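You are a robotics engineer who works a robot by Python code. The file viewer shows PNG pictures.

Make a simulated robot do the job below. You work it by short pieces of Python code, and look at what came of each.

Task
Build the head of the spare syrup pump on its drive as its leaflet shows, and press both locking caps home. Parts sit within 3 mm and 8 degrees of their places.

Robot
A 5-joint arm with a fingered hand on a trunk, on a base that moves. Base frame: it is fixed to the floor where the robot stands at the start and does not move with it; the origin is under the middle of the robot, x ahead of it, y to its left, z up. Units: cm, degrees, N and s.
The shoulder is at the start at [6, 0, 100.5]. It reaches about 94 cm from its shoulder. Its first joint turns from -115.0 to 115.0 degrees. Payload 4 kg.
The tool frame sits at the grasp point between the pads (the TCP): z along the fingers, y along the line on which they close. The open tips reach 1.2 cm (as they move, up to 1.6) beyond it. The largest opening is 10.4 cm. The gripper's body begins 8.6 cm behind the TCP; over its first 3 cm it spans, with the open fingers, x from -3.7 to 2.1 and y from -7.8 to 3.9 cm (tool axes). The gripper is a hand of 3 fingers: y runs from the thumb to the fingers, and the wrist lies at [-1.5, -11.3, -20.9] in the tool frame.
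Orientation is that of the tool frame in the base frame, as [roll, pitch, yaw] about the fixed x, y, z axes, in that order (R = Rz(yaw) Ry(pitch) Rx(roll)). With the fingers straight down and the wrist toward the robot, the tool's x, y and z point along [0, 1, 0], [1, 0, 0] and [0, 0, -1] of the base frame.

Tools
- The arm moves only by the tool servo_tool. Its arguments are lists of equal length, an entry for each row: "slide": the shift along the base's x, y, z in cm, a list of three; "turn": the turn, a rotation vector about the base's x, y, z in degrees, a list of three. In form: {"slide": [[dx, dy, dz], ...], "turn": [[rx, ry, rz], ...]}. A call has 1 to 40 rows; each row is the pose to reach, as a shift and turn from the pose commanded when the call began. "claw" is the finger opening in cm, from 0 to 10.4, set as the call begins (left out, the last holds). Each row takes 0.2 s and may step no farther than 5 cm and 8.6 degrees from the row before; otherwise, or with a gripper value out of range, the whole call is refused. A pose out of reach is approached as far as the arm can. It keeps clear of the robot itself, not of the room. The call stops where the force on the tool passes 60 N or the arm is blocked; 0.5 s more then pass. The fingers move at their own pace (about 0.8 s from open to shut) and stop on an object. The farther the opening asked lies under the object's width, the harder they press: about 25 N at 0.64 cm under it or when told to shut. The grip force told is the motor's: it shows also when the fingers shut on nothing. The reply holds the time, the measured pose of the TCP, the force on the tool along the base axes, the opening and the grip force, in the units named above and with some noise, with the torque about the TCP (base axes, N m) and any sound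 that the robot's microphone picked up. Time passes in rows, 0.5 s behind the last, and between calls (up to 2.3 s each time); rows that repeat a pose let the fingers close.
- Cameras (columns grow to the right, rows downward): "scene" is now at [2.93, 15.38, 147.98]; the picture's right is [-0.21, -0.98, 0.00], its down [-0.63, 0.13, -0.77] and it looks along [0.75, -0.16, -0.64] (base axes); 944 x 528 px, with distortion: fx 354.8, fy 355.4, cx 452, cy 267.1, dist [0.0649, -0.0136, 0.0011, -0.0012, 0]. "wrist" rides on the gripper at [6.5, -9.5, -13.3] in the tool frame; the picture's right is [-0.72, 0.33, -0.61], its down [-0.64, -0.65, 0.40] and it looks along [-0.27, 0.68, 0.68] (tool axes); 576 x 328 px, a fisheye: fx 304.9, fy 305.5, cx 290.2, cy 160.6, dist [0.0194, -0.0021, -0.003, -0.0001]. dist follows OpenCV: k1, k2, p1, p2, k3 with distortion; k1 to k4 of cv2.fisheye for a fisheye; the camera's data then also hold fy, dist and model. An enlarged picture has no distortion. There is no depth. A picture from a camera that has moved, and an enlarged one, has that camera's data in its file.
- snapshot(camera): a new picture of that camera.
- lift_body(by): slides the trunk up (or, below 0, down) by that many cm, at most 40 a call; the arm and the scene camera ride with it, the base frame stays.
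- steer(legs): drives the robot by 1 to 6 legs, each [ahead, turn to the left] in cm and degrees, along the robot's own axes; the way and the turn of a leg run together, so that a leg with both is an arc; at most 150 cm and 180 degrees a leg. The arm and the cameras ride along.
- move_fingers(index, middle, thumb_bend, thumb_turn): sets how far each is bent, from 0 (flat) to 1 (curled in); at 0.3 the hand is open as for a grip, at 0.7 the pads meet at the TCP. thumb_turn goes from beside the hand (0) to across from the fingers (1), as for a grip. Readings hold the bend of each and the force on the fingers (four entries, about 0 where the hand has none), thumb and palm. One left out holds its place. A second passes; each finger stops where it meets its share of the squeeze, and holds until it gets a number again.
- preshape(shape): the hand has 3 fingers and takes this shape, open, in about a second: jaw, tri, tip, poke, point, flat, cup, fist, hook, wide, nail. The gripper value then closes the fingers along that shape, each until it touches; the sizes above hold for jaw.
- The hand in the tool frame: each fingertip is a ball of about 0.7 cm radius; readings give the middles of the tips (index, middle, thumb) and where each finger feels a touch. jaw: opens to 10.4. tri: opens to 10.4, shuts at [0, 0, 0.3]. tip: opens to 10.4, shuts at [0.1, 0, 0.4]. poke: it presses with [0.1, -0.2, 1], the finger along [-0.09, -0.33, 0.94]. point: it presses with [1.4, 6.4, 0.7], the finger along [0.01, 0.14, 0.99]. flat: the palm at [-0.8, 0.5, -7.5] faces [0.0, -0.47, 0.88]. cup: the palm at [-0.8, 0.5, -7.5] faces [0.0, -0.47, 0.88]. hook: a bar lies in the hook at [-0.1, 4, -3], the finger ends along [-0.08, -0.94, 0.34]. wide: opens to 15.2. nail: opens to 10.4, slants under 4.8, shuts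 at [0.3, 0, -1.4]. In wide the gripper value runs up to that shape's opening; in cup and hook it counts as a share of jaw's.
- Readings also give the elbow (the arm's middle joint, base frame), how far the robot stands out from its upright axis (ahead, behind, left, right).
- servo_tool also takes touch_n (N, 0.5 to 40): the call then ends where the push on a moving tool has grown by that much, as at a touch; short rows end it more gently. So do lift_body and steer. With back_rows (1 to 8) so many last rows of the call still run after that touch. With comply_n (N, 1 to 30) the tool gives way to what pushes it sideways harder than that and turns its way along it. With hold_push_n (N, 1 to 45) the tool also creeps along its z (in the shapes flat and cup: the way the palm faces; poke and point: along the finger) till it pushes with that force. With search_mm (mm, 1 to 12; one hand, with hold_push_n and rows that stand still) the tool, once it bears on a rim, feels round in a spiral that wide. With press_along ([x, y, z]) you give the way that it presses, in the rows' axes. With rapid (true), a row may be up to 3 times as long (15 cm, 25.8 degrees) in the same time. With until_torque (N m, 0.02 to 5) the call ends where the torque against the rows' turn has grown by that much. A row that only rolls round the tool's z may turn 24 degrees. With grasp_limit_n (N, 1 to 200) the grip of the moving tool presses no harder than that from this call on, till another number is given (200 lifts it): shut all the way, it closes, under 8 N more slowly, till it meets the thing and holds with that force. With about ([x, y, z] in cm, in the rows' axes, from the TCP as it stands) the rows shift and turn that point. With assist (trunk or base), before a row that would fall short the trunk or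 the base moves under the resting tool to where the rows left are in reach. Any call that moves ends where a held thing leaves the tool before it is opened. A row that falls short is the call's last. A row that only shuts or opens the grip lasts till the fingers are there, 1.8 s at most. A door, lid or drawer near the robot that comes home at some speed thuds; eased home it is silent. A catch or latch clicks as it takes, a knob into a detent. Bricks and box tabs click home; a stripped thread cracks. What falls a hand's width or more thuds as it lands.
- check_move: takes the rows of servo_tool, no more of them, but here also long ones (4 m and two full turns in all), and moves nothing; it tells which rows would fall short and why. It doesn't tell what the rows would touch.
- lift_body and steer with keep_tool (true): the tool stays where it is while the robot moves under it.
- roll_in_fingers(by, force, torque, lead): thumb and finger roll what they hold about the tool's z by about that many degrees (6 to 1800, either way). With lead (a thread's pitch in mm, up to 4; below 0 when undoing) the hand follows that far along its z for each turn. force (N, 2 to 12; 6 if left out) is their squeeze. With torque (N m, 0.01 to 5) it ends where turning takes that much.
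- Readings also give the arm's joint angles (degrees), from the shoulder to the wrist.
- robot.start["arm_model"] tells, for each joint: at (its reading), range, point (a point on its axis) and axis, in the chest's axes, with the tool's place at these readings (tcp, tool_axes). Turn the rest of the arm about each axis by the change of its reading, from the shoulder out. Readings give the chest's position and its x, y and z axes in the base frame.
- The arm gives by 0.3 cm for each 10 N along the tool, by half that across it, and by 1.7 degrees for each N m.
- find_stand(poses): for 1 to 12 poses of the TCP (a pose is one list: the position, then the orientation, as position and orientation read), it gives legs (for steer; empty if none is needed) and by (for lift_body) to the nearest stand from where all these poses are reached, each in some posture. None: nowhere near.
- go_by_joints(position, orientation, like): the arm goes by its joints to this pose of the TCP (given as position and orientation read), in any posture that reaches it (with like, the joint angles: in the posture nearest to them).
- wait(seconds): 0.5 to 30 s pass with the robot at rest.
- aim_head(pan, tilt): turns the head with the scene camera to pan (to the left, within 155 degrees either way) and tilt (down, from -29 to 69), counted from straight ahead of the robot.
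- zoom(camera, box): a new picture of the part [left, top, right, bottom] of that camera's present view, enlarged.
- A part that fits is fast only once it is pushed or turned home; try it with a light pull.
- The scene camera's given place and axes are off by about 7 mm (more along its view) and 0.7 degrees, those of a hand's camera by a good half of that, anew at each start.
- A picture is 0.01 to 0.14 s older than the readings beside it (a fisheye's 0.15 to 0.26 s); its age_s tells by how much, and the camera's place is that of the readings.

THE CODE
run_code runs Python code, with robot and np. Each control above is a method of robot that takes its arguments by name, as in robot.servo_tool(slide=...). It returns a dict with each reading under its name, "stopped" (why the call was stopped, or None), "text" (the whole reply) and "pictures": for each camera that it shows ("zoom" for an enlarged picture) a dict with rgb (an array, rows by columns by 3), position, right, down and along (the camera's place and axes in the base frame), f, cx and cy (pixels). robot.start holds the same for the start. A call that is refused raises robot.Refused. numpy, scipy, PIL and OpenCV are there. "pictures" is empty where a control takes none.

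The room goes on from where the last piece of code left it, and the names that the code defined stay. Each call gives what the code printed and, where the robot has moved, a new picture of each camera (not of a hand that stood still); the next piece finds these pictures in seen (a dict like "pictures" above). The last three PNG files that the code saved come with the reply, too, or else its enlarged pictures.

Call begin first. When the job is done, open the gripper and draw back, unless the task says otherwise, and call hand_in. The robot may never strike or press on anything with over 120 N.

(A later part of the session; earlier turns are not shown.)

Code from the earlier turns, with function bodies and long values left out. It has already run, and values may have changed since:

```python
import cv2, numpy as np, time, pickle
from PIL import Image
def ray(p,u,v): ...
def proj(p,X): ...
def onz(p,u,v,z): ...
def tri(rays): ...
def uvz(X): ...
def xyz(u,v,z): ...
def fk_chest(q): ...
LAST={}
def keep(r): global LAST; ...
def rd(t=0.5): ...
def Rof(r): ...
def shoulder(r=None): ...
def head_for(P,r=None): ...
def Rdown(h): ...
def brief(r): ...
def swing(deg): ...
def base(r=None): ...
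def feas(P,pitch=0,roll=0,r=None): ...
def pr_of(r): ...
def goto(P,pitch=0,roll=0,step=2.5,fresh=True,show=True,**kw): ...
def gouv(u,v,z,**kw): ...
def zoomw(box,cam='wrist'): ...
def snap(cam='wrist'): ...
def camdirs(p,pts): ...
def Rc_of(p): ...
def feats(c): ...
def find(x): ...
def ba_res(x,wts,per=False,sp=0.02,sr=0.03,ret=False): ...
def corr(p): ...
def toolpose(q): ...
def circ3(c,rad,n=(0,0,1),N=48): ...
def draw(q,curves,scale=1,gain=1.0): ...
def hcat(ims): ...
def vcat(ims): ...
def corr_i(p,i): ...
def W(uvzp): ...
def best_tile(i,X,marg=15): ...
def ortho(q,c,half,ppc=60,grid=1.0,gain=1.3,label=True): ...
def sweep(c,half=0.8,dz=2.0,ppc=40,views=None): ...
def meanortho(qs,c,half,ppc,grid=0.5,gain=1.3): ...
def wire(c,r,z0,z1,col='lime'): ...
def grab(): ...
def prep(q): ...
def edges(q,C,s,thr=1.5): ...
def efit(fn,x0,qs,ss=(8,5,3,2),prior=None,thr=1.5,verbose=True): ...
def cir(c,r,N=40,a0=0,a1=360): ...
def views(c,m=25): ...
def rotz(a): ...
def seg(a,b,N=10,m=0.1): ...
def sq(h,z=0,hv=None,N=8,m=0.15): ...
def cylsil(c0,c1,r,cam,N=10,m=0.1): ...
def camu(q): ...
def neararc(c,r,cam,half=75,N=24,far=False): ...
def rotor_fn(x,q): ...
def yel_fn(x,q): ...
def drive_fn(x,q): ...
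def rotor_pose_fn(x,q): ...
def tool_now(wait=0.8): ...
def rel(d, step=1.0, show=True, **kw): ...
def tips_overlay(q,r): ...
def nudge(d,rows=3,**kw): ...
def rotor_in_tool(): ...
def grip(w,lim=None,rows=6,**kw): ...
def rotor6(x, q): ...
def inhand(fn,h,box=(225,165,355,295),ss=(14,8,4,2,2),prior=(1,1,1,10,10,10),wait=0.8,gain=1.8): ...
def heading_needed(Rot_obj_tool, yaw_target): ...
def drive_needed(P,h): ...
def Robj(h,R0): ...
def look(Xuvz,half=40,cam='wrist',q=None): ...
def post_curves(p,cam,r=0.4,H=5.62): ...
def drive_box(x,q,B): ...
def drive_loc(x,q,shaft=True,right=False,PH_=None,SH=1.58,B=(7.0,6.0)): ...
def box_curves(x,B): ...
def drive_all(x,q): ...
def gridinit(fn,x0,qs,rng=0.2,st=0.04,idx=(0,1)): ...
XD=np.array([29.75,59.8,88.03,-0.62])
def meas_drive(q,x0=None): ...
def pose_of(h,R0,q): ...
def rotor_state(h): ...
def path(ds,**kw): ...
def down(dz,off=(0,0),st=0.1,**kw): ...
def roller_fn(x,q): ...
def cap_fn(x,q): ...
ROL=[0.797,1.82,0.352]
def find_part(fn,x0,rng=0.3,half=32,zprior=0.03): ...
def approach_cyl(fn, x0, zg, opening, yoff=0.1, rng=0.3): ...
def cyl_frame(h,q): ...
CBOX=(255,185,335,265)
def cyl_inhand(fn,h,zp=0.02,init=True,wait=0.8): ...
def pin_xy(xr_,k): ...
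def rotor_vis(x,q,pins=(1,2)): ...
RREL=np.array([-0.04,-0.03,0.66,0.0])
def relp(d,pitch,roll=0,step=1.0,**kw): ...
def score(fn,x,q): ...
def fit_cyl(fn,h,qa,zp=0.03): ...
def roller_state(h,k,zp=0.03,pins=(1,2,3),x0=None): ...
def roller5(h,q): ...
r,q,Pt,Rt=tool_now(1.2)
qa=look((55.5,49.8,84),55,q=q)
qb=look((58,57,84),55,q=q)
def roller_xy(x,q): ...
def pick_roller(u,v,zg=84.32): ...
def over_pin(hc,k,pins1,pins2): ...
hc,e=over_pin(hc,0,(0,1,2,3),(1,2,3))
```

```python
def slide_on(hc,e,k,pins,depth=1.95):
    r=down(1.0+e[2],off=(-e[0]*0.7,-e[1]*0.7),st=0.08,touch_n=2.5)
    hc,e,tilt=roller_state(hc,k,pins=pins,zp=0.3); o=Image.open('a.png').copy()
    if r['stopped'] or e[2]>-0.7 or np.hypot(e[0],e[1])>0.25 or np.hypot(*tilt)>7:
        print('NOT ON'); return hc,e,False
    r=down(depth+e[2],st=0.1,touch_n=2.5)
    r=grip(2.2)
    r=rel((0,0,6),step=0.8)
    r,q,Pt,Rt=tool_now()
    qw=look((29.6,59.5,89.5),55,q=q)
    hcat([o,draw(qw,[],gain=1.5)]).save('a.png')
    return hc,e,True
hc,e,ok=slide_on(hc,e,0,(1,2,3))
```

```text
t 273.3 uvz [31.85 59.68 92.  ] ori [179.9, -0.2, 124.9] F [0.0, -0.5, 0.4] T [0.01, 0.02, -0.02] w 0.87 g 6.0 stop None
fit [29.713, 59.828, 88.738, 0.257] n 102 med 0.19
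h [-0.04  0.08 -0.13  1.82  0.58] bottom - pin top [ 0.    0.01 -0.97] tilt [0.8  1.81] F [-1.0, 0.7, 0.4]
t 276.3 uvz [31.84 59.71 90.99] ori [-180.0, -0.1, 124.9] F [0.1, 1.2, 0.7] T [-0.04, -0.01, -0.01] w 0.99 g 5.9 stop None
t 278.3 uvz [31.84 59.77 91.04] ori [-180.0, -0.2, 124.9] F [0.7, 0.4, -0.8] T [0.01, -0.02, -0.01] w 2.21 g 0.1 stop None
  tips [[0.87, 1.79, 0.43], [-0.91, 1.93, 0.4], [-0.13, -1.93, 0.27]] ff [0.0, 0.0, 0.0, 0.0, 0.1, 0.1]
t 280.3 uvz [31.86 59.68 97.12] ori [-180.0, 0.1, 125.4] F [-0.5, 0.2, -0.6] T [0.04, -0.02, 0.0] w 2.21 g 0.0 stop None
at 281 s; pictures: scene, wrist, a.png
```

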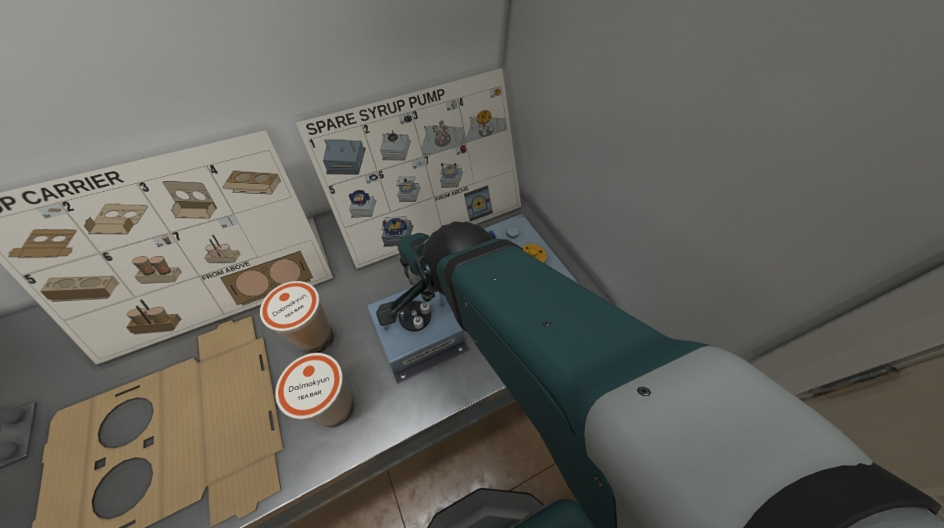

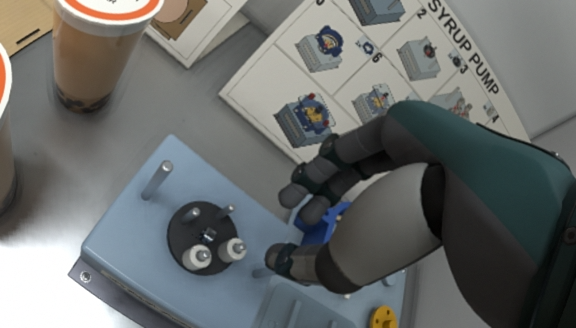

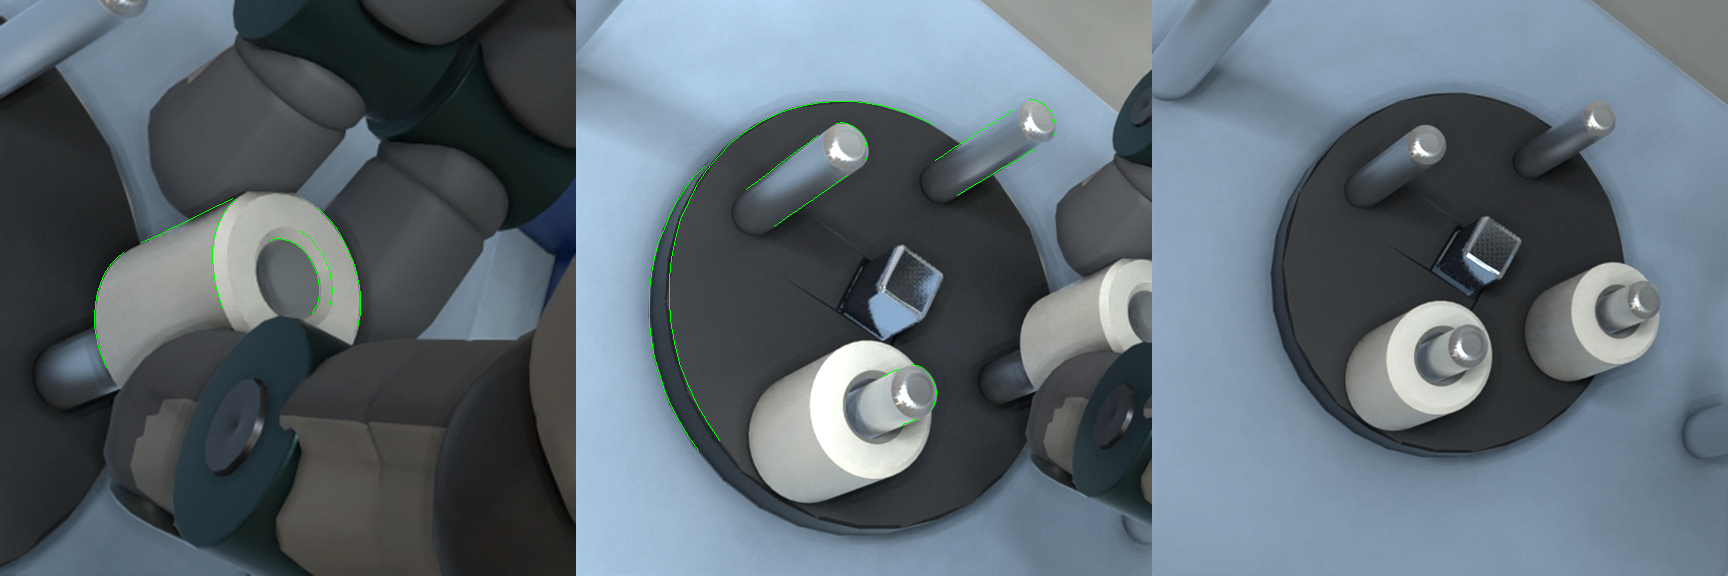

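```python
gouv(32,58,99); gouv(54,50,98)
hc=pick_roller(57.5,49.55,zg=84.42)
```

```text
t 282.6 uvz [31.93 58.   98.94] ori [-179.9, 0.1, 125.1] F [-0.2, 0.3, 0.9] T [0.0, -0.03, 0.02] w 2.21 g 0.1 stop None
t 285.6 uvz [53.87 50.01 97.74] ori [179.9, -0.2, 98.4] F [-0.3, -0.1, -0.6] T [0.0, 0.0, 0.01] w 2.21 g 0.1 stop None
t 287.1 uvz [57.46 49.42 94.18] ori [-179.8, 0.0, 94.5] F [0.0, 0.2, -0.1] T [0.01, 0.02, -0.03] w 2.57 g 0.1 stop None
t 288.6 uvz [57.4  49.42 88.84] ori [179.7, -0.1, 94.7] F [0.0, -0.3, 1.0] T [-0.01, -0.01, 0.0] w 2.57 g 0.1 stop None
fit [57.563, 49.511, 84.455] n 54 med 0.17
t 291.5 uvz [57.63 49.6  84.73] ori [-179.9, 0.1, 94.8] F [0.1, 0.0, 0.1] T [0.01, -0.04, 0.0] w 2.57 g 0.1 stop None
fit [57.515, 49.473, 84.442] n 51 med 0.14
part in tool [ 0.08 -0.13  0.25] d [-0.15 -0.09 -0.29]
fit [57.464, 49.406, 84.419] n 55 med 0.2
part in tool [-0.02 -0.04 -0.03] d [-0.03 -0.07 -0.01]
t 295.9 uvz [57.42 49.59 84.54] ori [180.0, 0.1, 94.8] F [0.3, 0.3, -0.1] T [-0.02, 0.01, 0.0] w 0.64 g 4.0 stop None
  tips [[0.95, 0.9, 0.46], [-0.88, 1.02, 0.28], [0.0, -1.28, 0.33]] ff [4.2, 1.7, 0.1, 0.1, 4.7, 0.0]
Traceback (most recent call last):
  File "code53", line 3, in <module>
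    hc=pick_roller(57.5,49.55,zg=84.42)
  File "code50", line 12, in pick_roller
    r=grip(0,6); assert r['gripper_width']>0.7
                        ^^^^^^^^^^^^^^^^^^^^^^
AssertionError
at 296 s; pictures: scene, wrist, a.png
```

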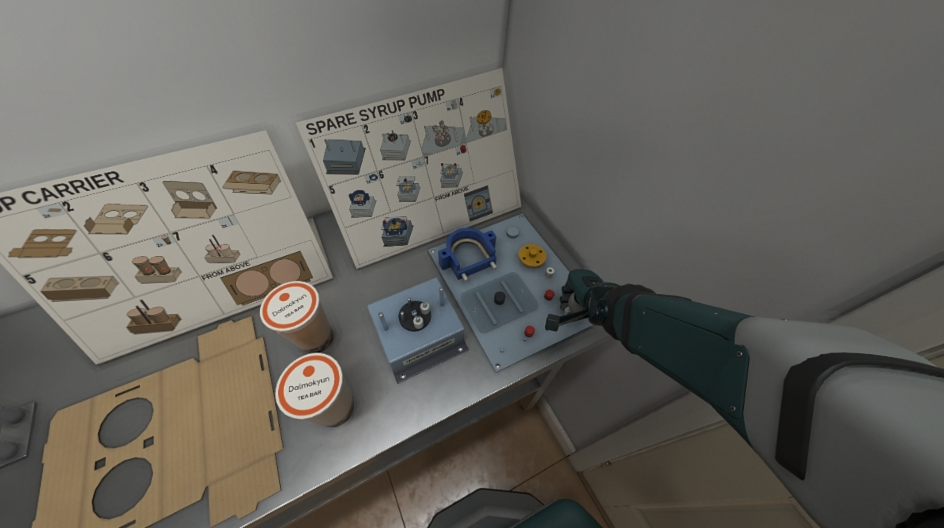

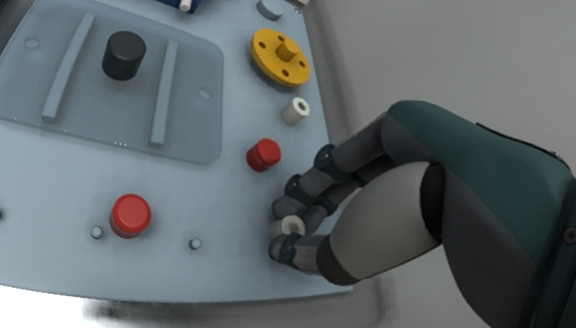

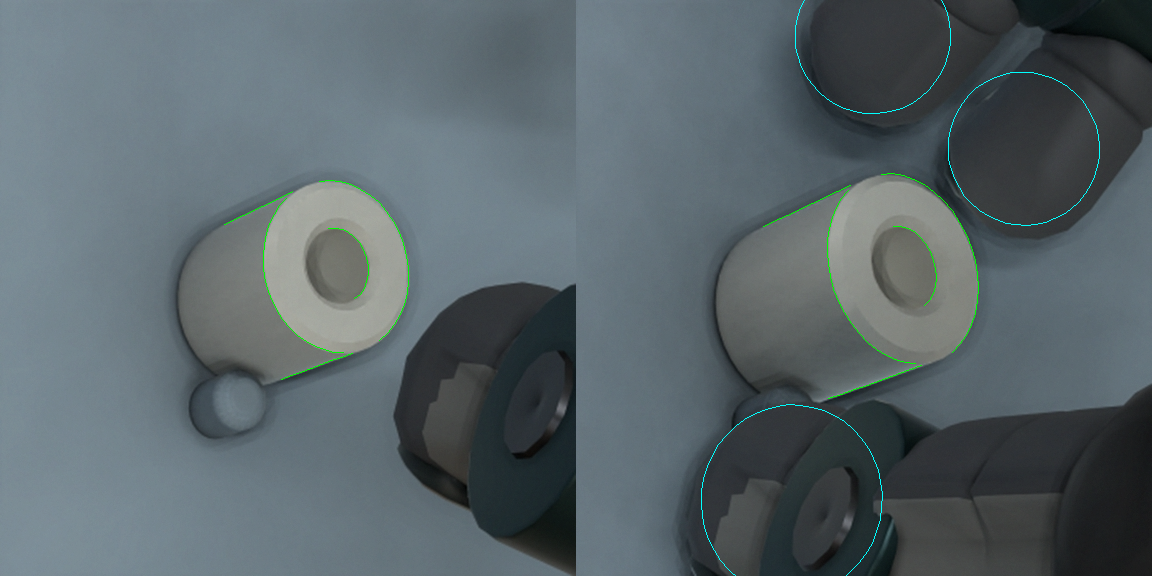

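```python
r=rd(0.8); qa0=corr(zoomw(CBOX)); h0=fit_cyl(roller5,[0,0,0.0,0,0],qa0,0.05); print(h0,r['gripper_width'],r['fingertips'])
r=rel((0,0,3),step=0.6)
r=rd(0.8); qa=corr(zoomw(CBOX)); hc=fit_cyl(roller5,h0,qa,0.05); print('in hand',hc)
hcat([draw(qa0,[(l,'lime') for l in roller5(h0,qa0)],gain=1.4),draw(qa,[(l,'lime') for l in roller5(hc,qa)],gain=1.4)]).save('a.png')
```

```text
[-0.11 -0.02  0.03 -1.85 -3.69] 0.64 [[0.95, 0.9, 0.46], [-0.88, 1.02, 0.28], [-0.12, -1.47, 0.33]]
t 298.2 uvz [57.45 49.32 87.56] ori [180.0, 0.1, 94.8] F [0.5, -0.2, -0.1] T [-0.03, -0.02, -0.02] w 0.64 g 4.3 stop None
in hand [-0.09 -0.05 -0.01 -1.22 -4.47]
at 299 s; pictures: scene, wrist, a.png
```

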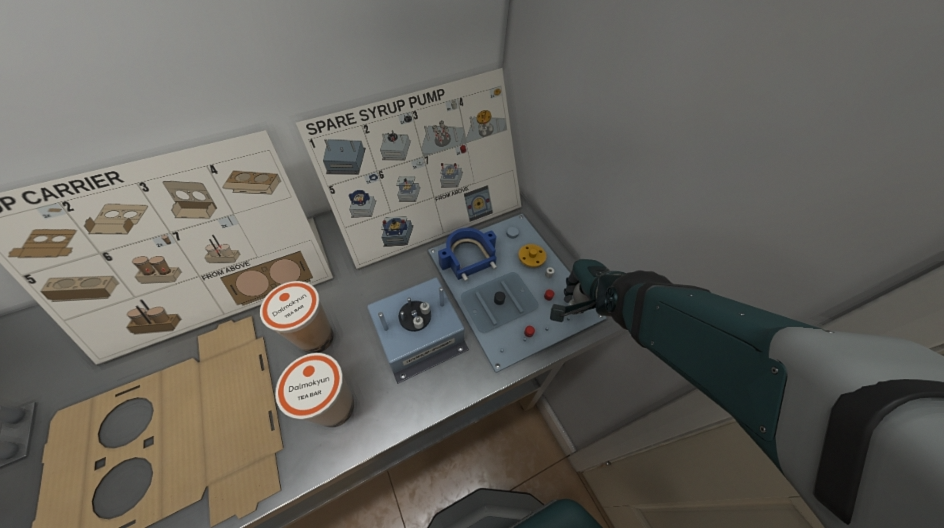

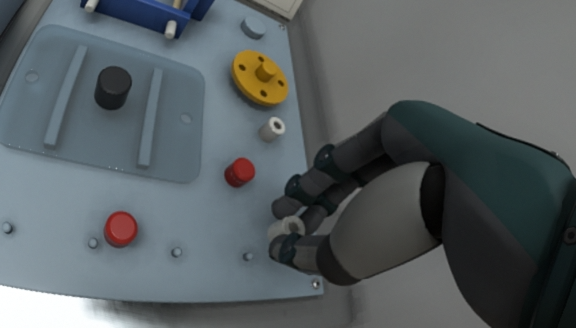

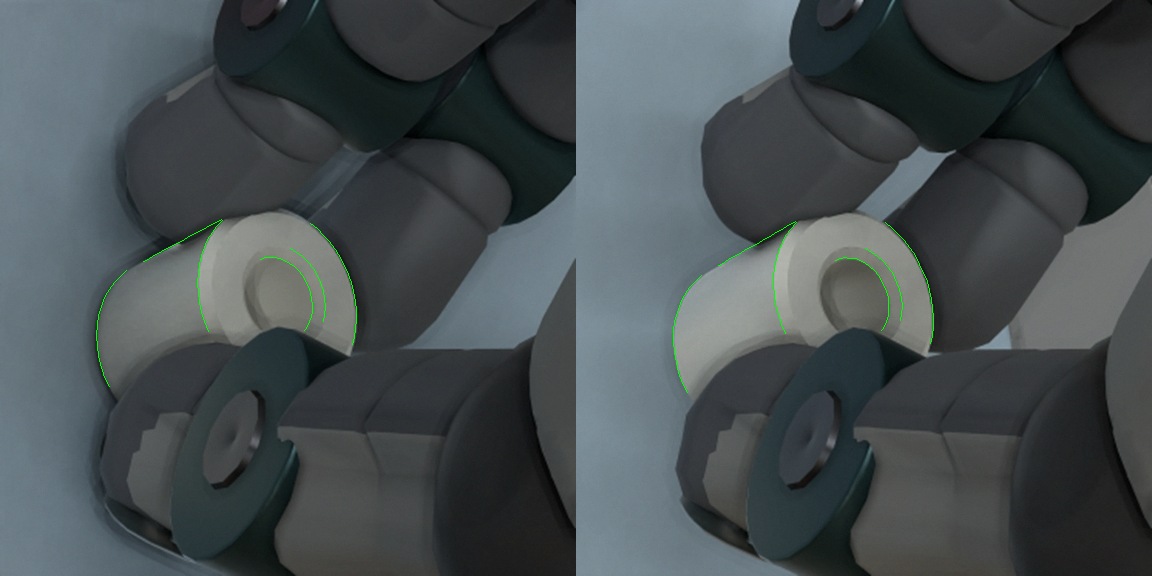

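```python
r=gouv(54.8,50.6,85.6,step=0.8)
r=down(1.5,st=0.1,touch_n=2.0)
r=grip(2.7)
x,qa,Pt,Rt,r=find_part(roller_xy,[54.85,50.55,84.46],0.4,half=40)
print(Rt.T@(W(x[:3])-Pt))
draw(qa,[(l,'lime') for l in roller_xy(x,qa)],gain=1.4).save('a.png')
```

```text
t 300.9 uvz [54.77 50.57 85.53] ori [-179.9, 0.1, 97.9] F [0.2, -0.8, -1.1] T [0.0, 0.01, 0.01] w 0.72 g 4.8 stop None
t 304.1 uvz [54.75 50.63 84.36] ori [-179.9, 0.0, 97.9] F [-0.3, 0.8, 0.5] T [0.0, -0.01, 0.0] w 0.63 g 6.0 stop stopped in row 14: the force on the tool changed by as much as was asked; the commanded pose now lies on the row's line, as far along as the tool got
   ["stopped in row 14: the force on the tool changed by as much as was asked; the commanded pose now lies on the row's line, as far along as the tool got"]
t 306.4 uvz [54.76 50.64 84.32] ori [-179.9, 0.1, 97.9] F [0.2, -0.5, -0.4] T [-0.01, -0.01, 0.02] w 2.9 g 0.1 stop None
  tips [[0.87, 2.08, 0.41], [-0.9, 1.93, 0.4], [0.03, -2.11, 0.24]] ff [0.1, 0.0, 0.0, 0.0, 0.1, 0.0]
fit [54.816, 50.505, 84.417] n 45 med 0.24
[-0.1  -0.16 -0.22]
at 307 s; pictures: scene, wrist, a.png
```

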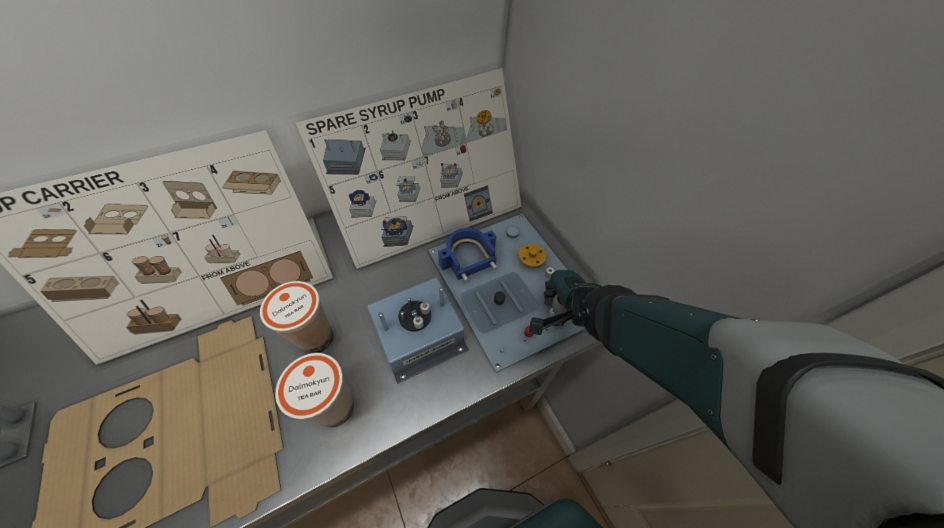

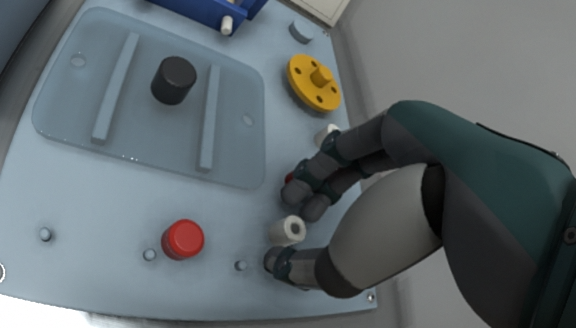

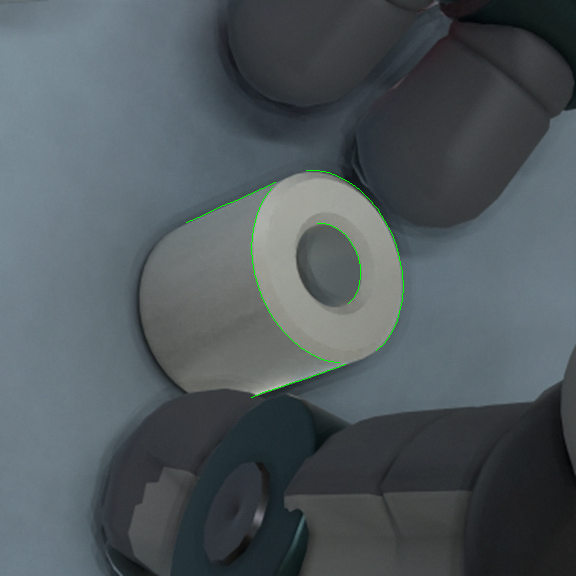

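```python
tgt=W(x[:3])-Rt@np.array([0,0.03,0]); tgt[2]=Pt[2]; nudge(uvz(tgt-Pt),touch_n=3)
x,qa,Pt,Rt,r=find_part(roller_xy,x,0.2,half=40); hc=np.r_[Rt.T@(W(x[:3])-Pt),0,0]; print(hc)
r=grip(0,6)
r=rel((0,0,3),step=0.6)
r=rd(0.8); qa=corr(zoomw(CBOX)); hc[:2]=0; hc[2]+=0.04; hc=fit_cyl(roller5,hc,qa,0.03); print('in hand',hc)
draw(qa,[(l,'lime') for l in roller5(hc,qa)],gain=1.4).save('a.png')
```

```text
fit [55.025, 50.624, 84.421] n 62 med 0.19
[-0.05  0.03 -0.15  0.    0.  ]
t 310.8 uvz [54.71 50.49 84.44] ori [-179.9, 0.1, 97.9] F [0.4, 1.6, 0.2] T [-0.01, -0.01, 0.0] w 0.55 g 6.2 stop None
  tips [[0.9, 1.11, 0.43], [-0.94, 0.85, 0.43], [0.01, -1.27, 0.29]] ff [3.8, 2.7, 0.1, 0.1, 6.1, 0.1]
t 312.0 uvz [54.76 50.51 87.2 ] ori [-179.9, 0.1, 97.9] F [0.1, 0.1, -0.3] T [0.01, 0.02, 0.02] w 0.56 g 5.6 stop None
in hand [ 0.13  0.03 -0.12  0.39 -1.24]
at 313 s; pictures: scene, wrist, a.png
```

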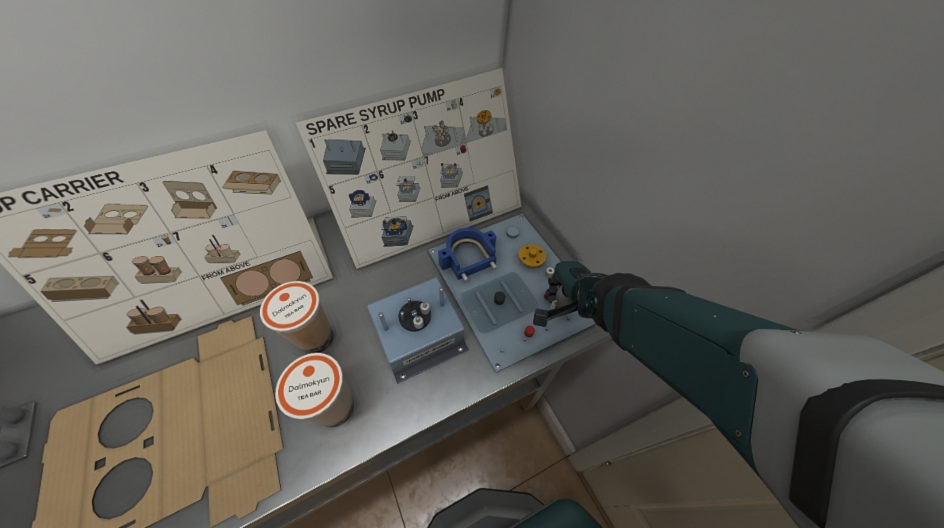

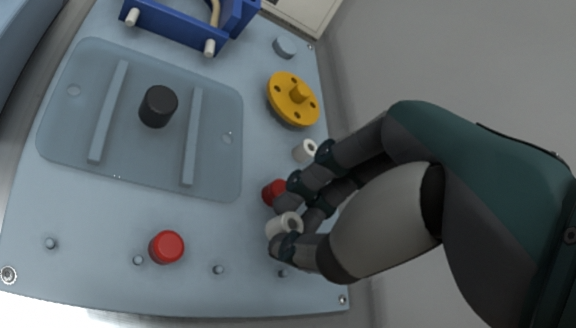

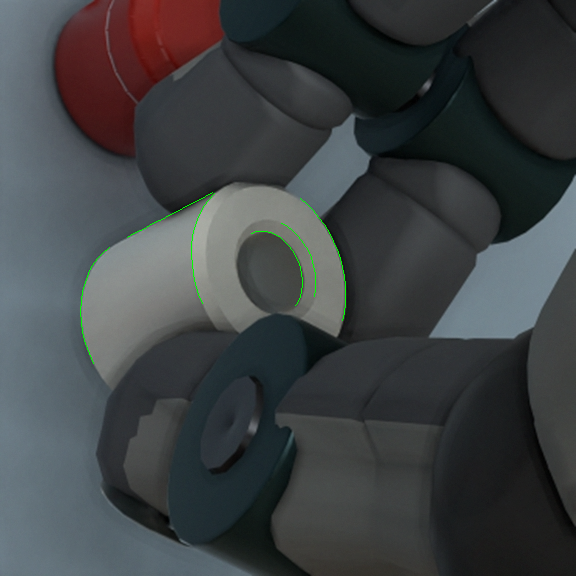

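```python
PZ={3:2.0,0:2.0}
hc,e=over_pin(hc,2,(2,3),(2,))
```

```text
t 314.7 uvz [54.63 50.38 98.92] ori [180.0, 0.1, 97.9] F [-1.0, 0.7, 0.5] T [-0.01, -0.02, 0.0] w 0.61 g 4.2 stop None
t 318.1 uvz [27.98 59.93 98.35] ori [179.7, 0.1, 129.4] F [-0.1, 0.8, 0.6] T [0.0, 0.0, -0.05] w 0.42 g 4.1 stop None
t 320.6 uvz [27.74 59.6  94.61] ori [179.8, 0.2, 129.7] F [0.3, -0.1, -0.5] T [0.0, 0.02, 0.0] w 0.42 g 4.0 stop None
fit [29.801, 59.731, 88.661, -0.892] n 96 med 0.31
h [ 0.16 -0.06 -0.12 -2.08 -0.63] bottom - pin top [-0.05  0.02  1.51] tilt [-0.71 -2.21] F [0.0, 0.5, 1.2]
t 322.7 uvz [27.62 59.55 93.33] ori [179.8, 0.1, 129.7] F [0.1, -0.4, 1.1] T [0.0, 0.05, 0.0] w 0.42 g 3.7 stop None
fit [29.735, 59.727, 88.688, -0.469] n 42 med 0.27
h [ 0.16 -0.06 -0.13 -2.14 -0.63] bottom - pin top [-0.15 -0.14  0.3 ] tilt [-0.69 -2.28] F [0.1, -0.3, 0.0]
fit [29.684, 59.666, 88.691, -0.616] n 55 med 0.21
h [ 0.16 -0.06 -0.13 -2.18 -0.62] bottom - pin top [-0.06 -0.14  0.24] tilt [-0.78 -2.43] F [-0.4, -0.4, 0.0]
at 325 s; pictures: scene, wrist, a.png
```

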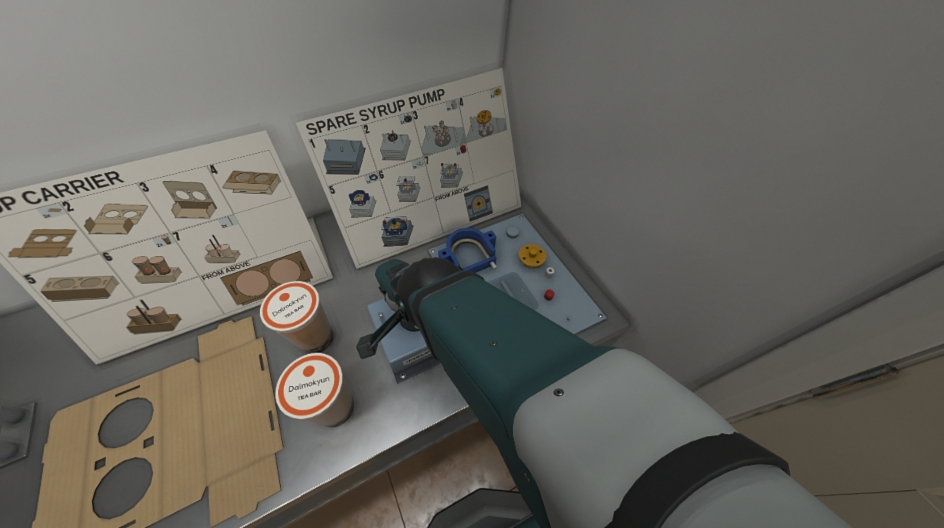

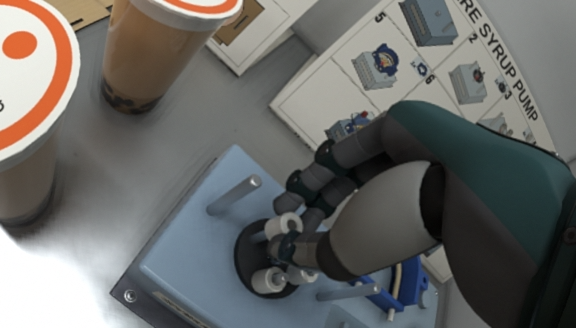

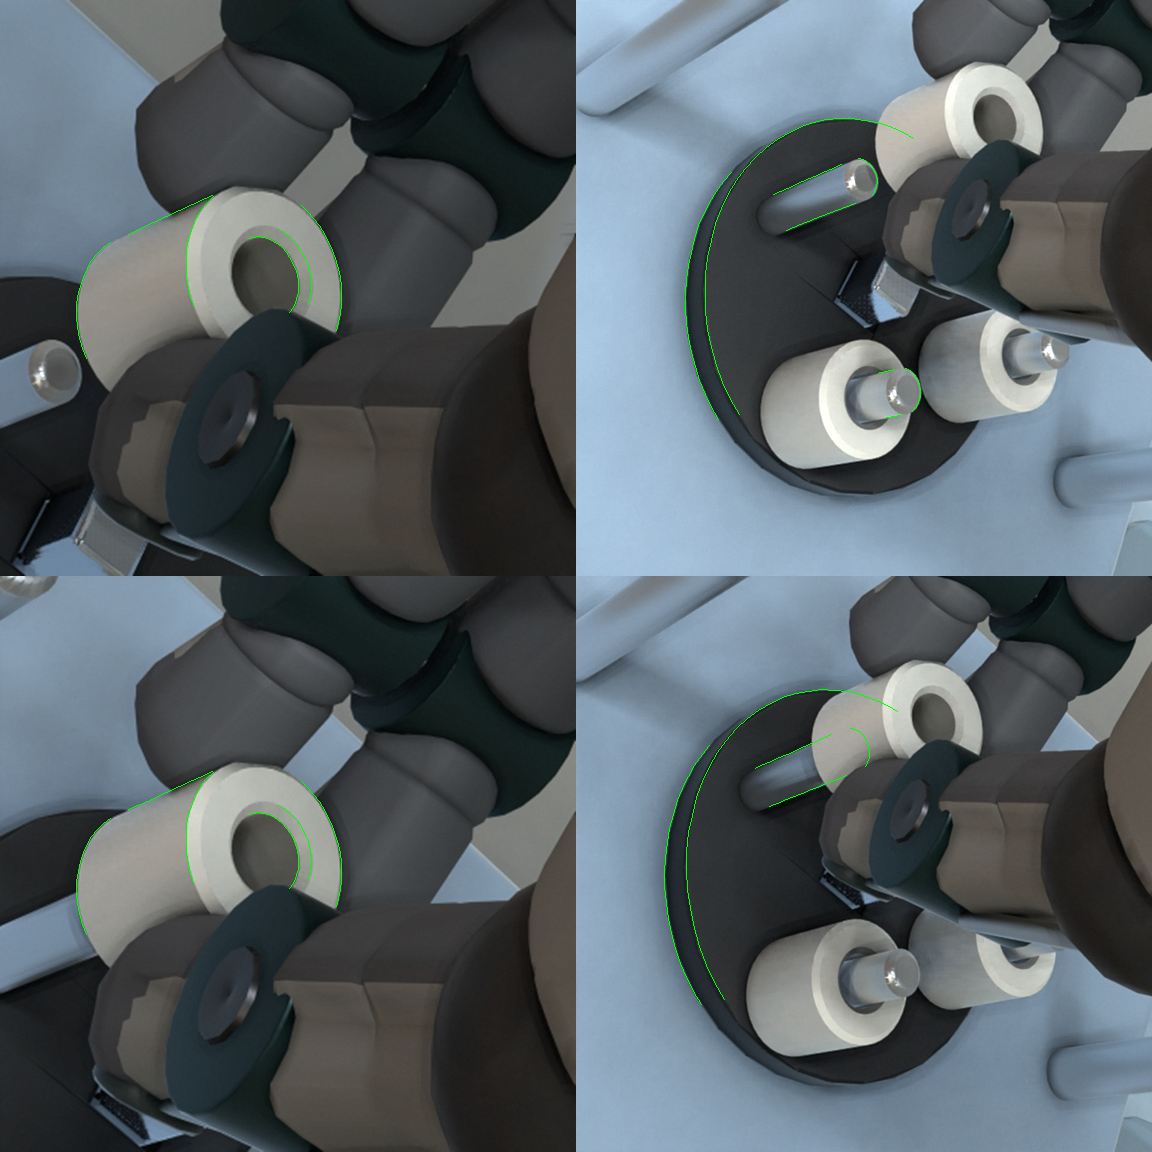

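```python
nudge((-e[0]*0.8,-e[1]*0.8,0)); hc,e,tilt=roller_state(hc,2,pins=(2,3))
if np.hypot(e[0],e[1])<0.11:
    hc,e,ok=slide_on(hc,e,2,(3,),depth=1.85)
```

```text
fit [29.82, 59.825, 88.645, -0.396] n 68 med 0.28
h [ 0.16 -0.07 -0.13 -2.15 -0.64] bottom - pin top [-0.12 -0.01  0.26] tilt [-0.79 -2.32] F [-0.3, 0.6, 0.3]
at 327 s; pictures: scene, wrist, a.png
```

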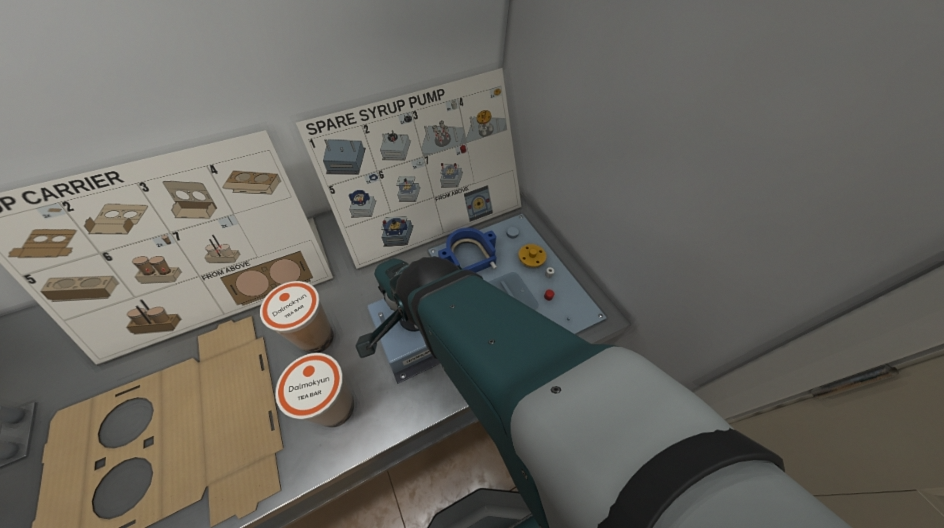

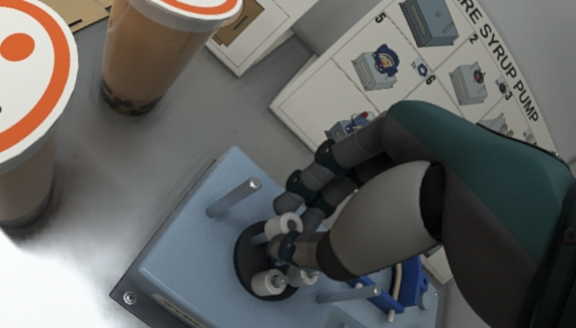

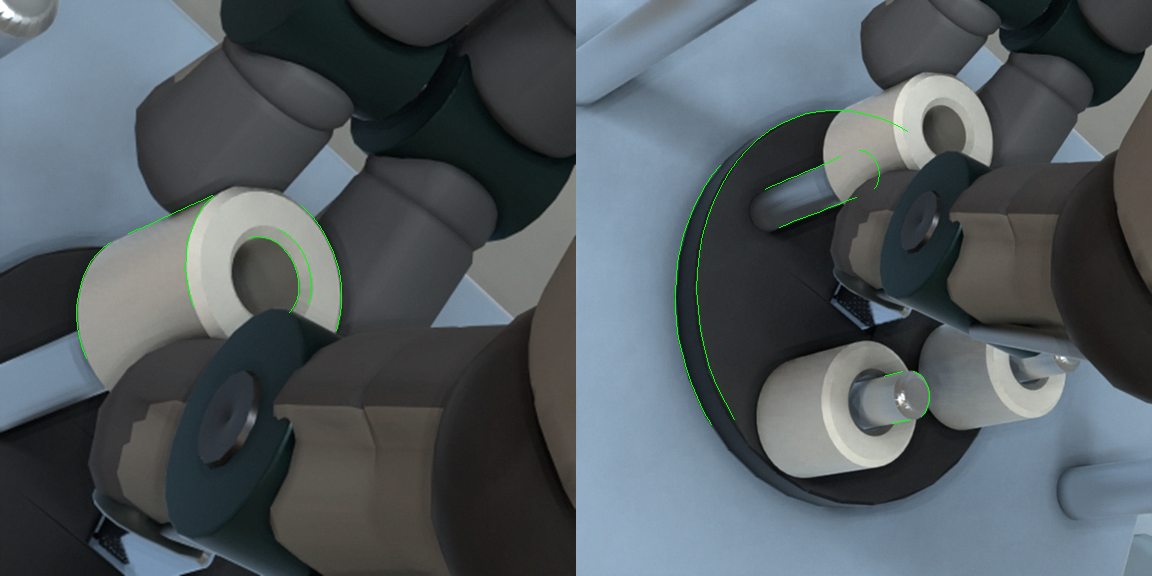

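```python
nudge((-e[0],-e[1],0)); hc,e,tilt=roller_state(hc,2,pins=(2,3))
if np.hypot(e[0],e[1])<0.11:
    hc,e,ok=slide_on(hc,e,2,(3,),depth=1.85)
```

```text
fit [29.779, 59.742, 88.659, -0.551] n 72 med 0.17
h [ 0.16 -0.07 -0.13 -2.22 -0.61] bottom - pin top [-0.02 -0.03  0.23] tilt [-0.73 -2.43] F [-0.2, 0.3, -0.1]
t 332.1 uvz [27.82 59.74 91.84] ori [179.8, 0.2, 129.7] F [0.3, -0.2, -0.1] T [0.02, 0.01, 0.0] w 0.47 g 4.2 stop None
fit [29.925, 59.666, 88.676, -0.837] n 57 med 0.29
h [ 0.13  0.06 -0.08  1.27  0.39] bottom - pin top [ 0.03  0.05 -1.16] tilt [0.08 1.1 ] F [0.2, 0.5, -0.3]
t 334.8 uvz [27.9  59.72 91.03] ori [179.8, 0.2, 129.7] F [-0.1, -0.1, -0.6] T [0.01, 0.0, 0.04] w 0.43 g 4.4 stop None
t 336.9 uvz [27.9  59.73 91.04] ori [179.8, 0.2, 129.7] F [0.2, -0.1, -0.2] T [-0.03, -0.03, -0.01] w 2.04 g 0.0 stop None
  tips [[0.9, 1.77, 0.43], [-0.91, 1.86, 0.36], [0.0, -1.92, 0.32]] ff [0.0, 0.0, 0.0, 0.0, 0.1, 0.0]
t 338.9 uvz [27.83 59.89 97.14] ori [-179.8, 0.2, 129.7] F [0.0, 0.1, 0.7] T [0.02, -0.02, -0.01] w 2.04 g 0.0 stop None
at 340 s; pictures: scene, wrist, a.png
```

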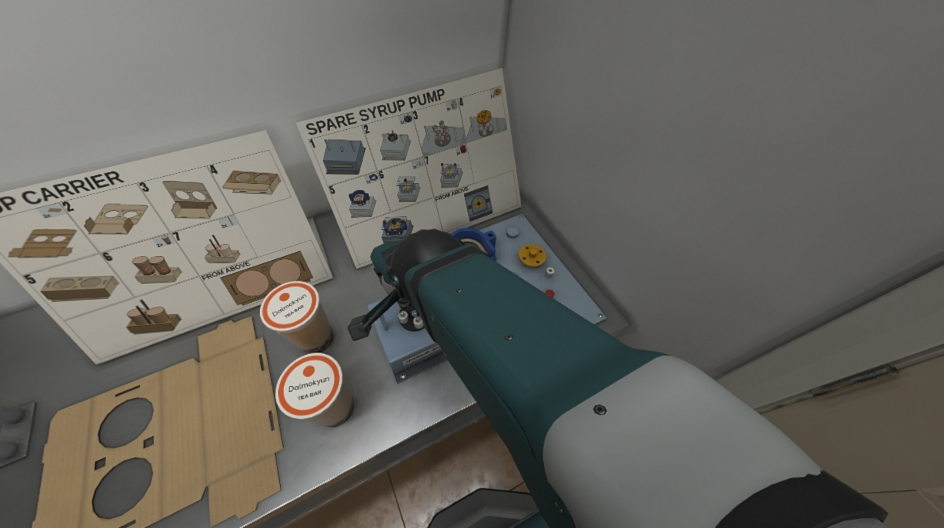

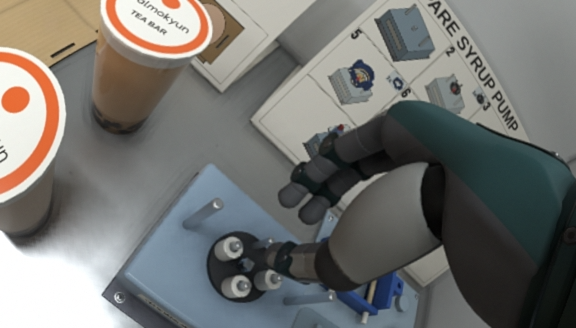

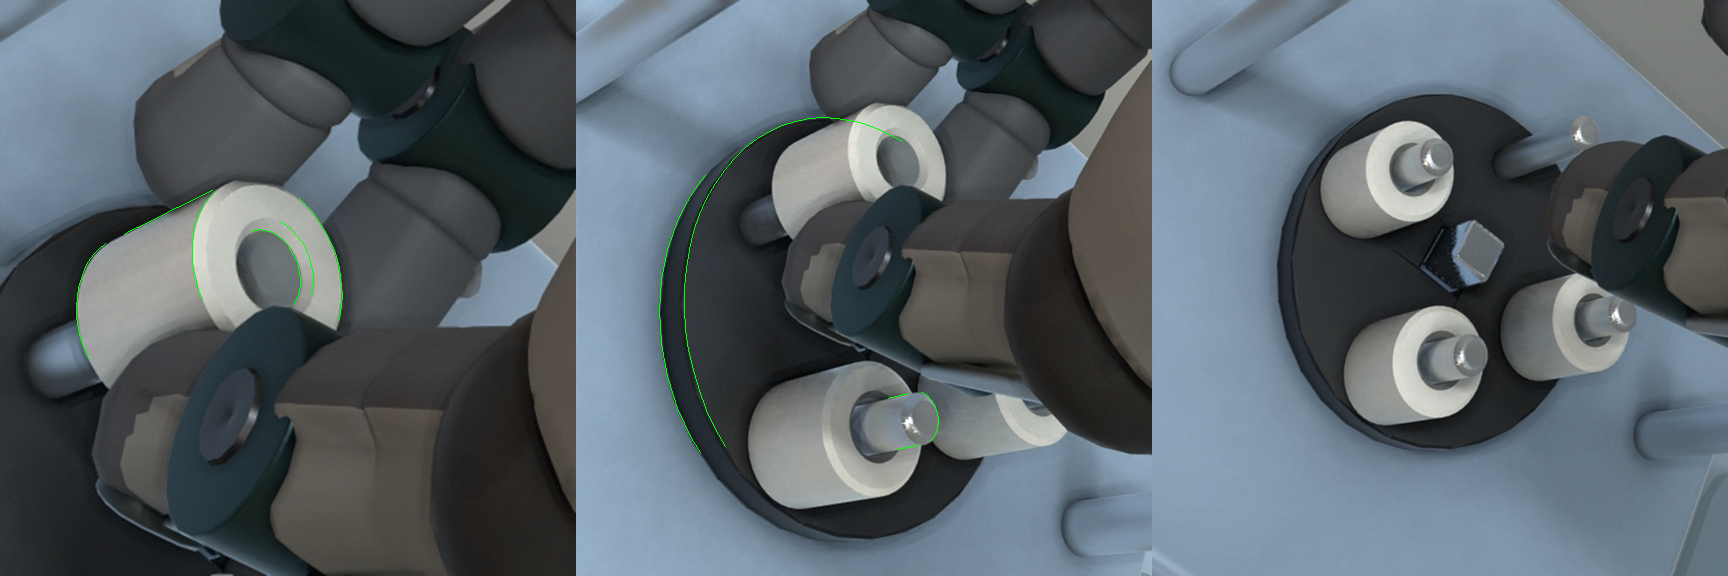

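```python
gouv(28,59,99.5); gouv(55,56,98)
r=keep(robot.preshape(shape='tip'))
gouv(59.6,58.8,94,claw=2.3); rd(1)
print(LAST['fingertips'])
x,Pt,Rt=approach_cyl(roller_xy,[59.67,58.8,84.46],84.25,2.3,yoff=0.03)
```

```text
t 341.0 uvz [28.16 59.   99.71] ori [-179.9, 0.1, 129.2] F [0.9, -0.2, 0.7] T [-0.01, -0.01, -0.02] w 2.04 g 0.0 stop None
t 344.2 uvz [54.95 56.03 98.01] ori [179.8, -0.2, 100.3] F [-0.9, 0.3, -0.4] T [0.01, -0.01, 0.0] w 2.04 g 0.2 stop None
t 347.2 uvz [59.51 58.8  93.59] ori [-179.8, -0.1, 97.8] F [0.5, 1.1, 1.2] T [0.0, -0.01, 0.02] w 2.74 g 4.4 stop None
[[0.01, 1.77, 0.39], [-0.92, -0.43, -4.74], [0.0, -1.95, 0.24]]
t 349.8 uvz [59.69 58.72 88.91] ori [179.8, 0.0, 97.7] F [-0.7, 0.0, -0.7] T [0.0, 0.0, -0.01] w 2.43 g 0.0 stop None
fit [59.722, 58.799, 84.437] n 53 med 0.19
t 353.1 uvz [59.51 58.86 84.64] ori [179.8, 0.0, 97.8] F [-0.4, -0.3, -0.1] T [-0.02, -0.01, 0.0] w 2.43 g 0.0 stop None
fit [59.812, 58.68, 84.458] n 45 med 0.27
part in tool [-0.1  -0.09  0.2 ] d [ 0.03 -0.15 -0.41]
fit [59.836, 58.855, 84.504] n 47 med 0.36
part in tool [-0.03  0.13 -0.13] d [ 0.07  0.07 -0.08]
fit [59.666, 58.722, 84.467] n 40 med 0.23
part in tool [ 0.04 -0.15 -0.52] d [-0.13 -0.13  0.31]
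at 357 s; pictures: scene, wrist, a.png
```

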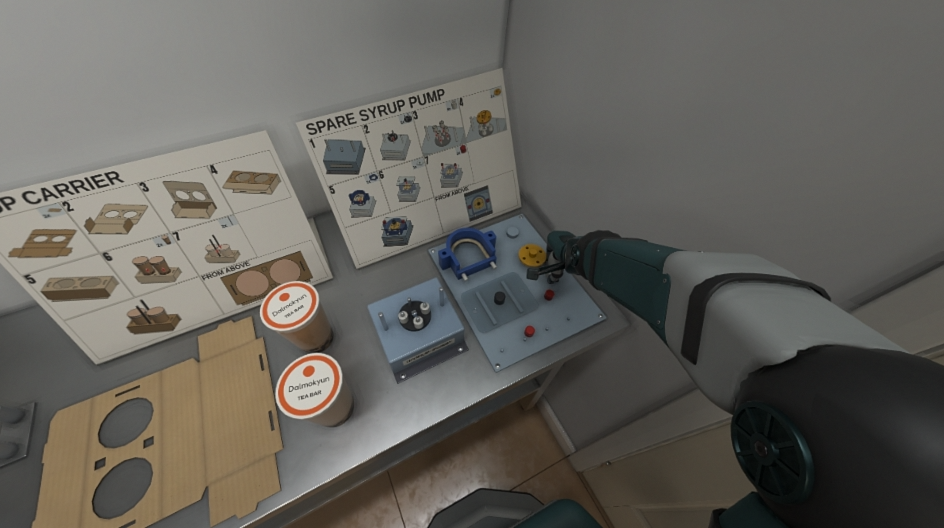

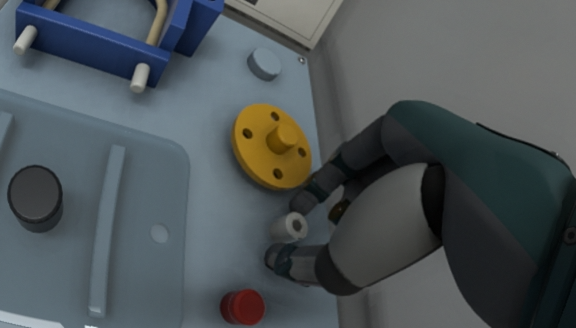

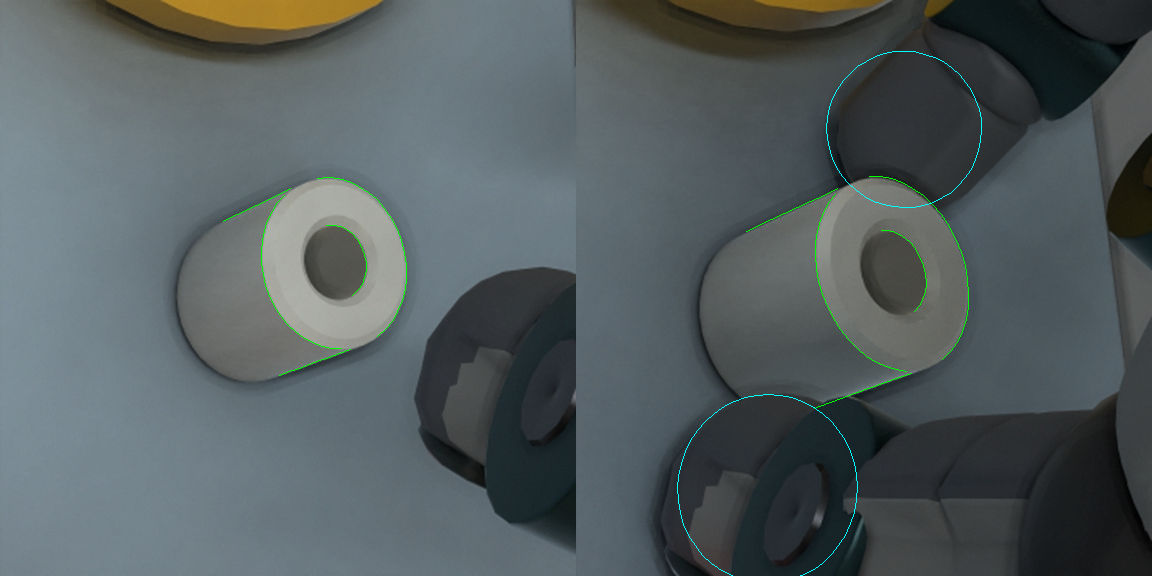

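```python
hc=np.r_[Rt.T@(W(x[:3])-Pt),0,0]
r=grip(0,6)
r=rel((0,0,3),step=0.6)
r=rd(0.8); qa=corr(zoomw(CBOX)); hc[:2]=0; hc[2]=-0.4; hc=fit_cyl(roller5,hc,qa,0.3); print('in hand',hc)
draw(qa,[(l,'lime') for l in roller5(hc,qa)],gain=1.4).save('a.png')
```

```text
t 359.7 uvz [59.67 58.89 84.07] ori [179.8, 0.0, 97.8] F [0.0, 0.2, -0.2] T [0.01, -0.02, -0.02] w 1.25 g 5.9 stop None
  tips [[0.17, 1.19, 0.47], [-0.82, -0.21, -5.88], [-0.02, -1.45, 0.23]] ff [4.7, 0.1, 0.0, 0.0, 4.6, 0.0]
t 361.1 uvz [59.62 58.76 87.01] ori [-179.8, 0.0, 97.8] F [0.0, -0.2, -0.3] T [-0.02, -0.02, 0.0] w 1.22 g 5.9 stop None
in hand [ 0.02 -0.09 -0.38  2.51  0.16]
at 362 s; pictures: scene, wrist, a.png
```

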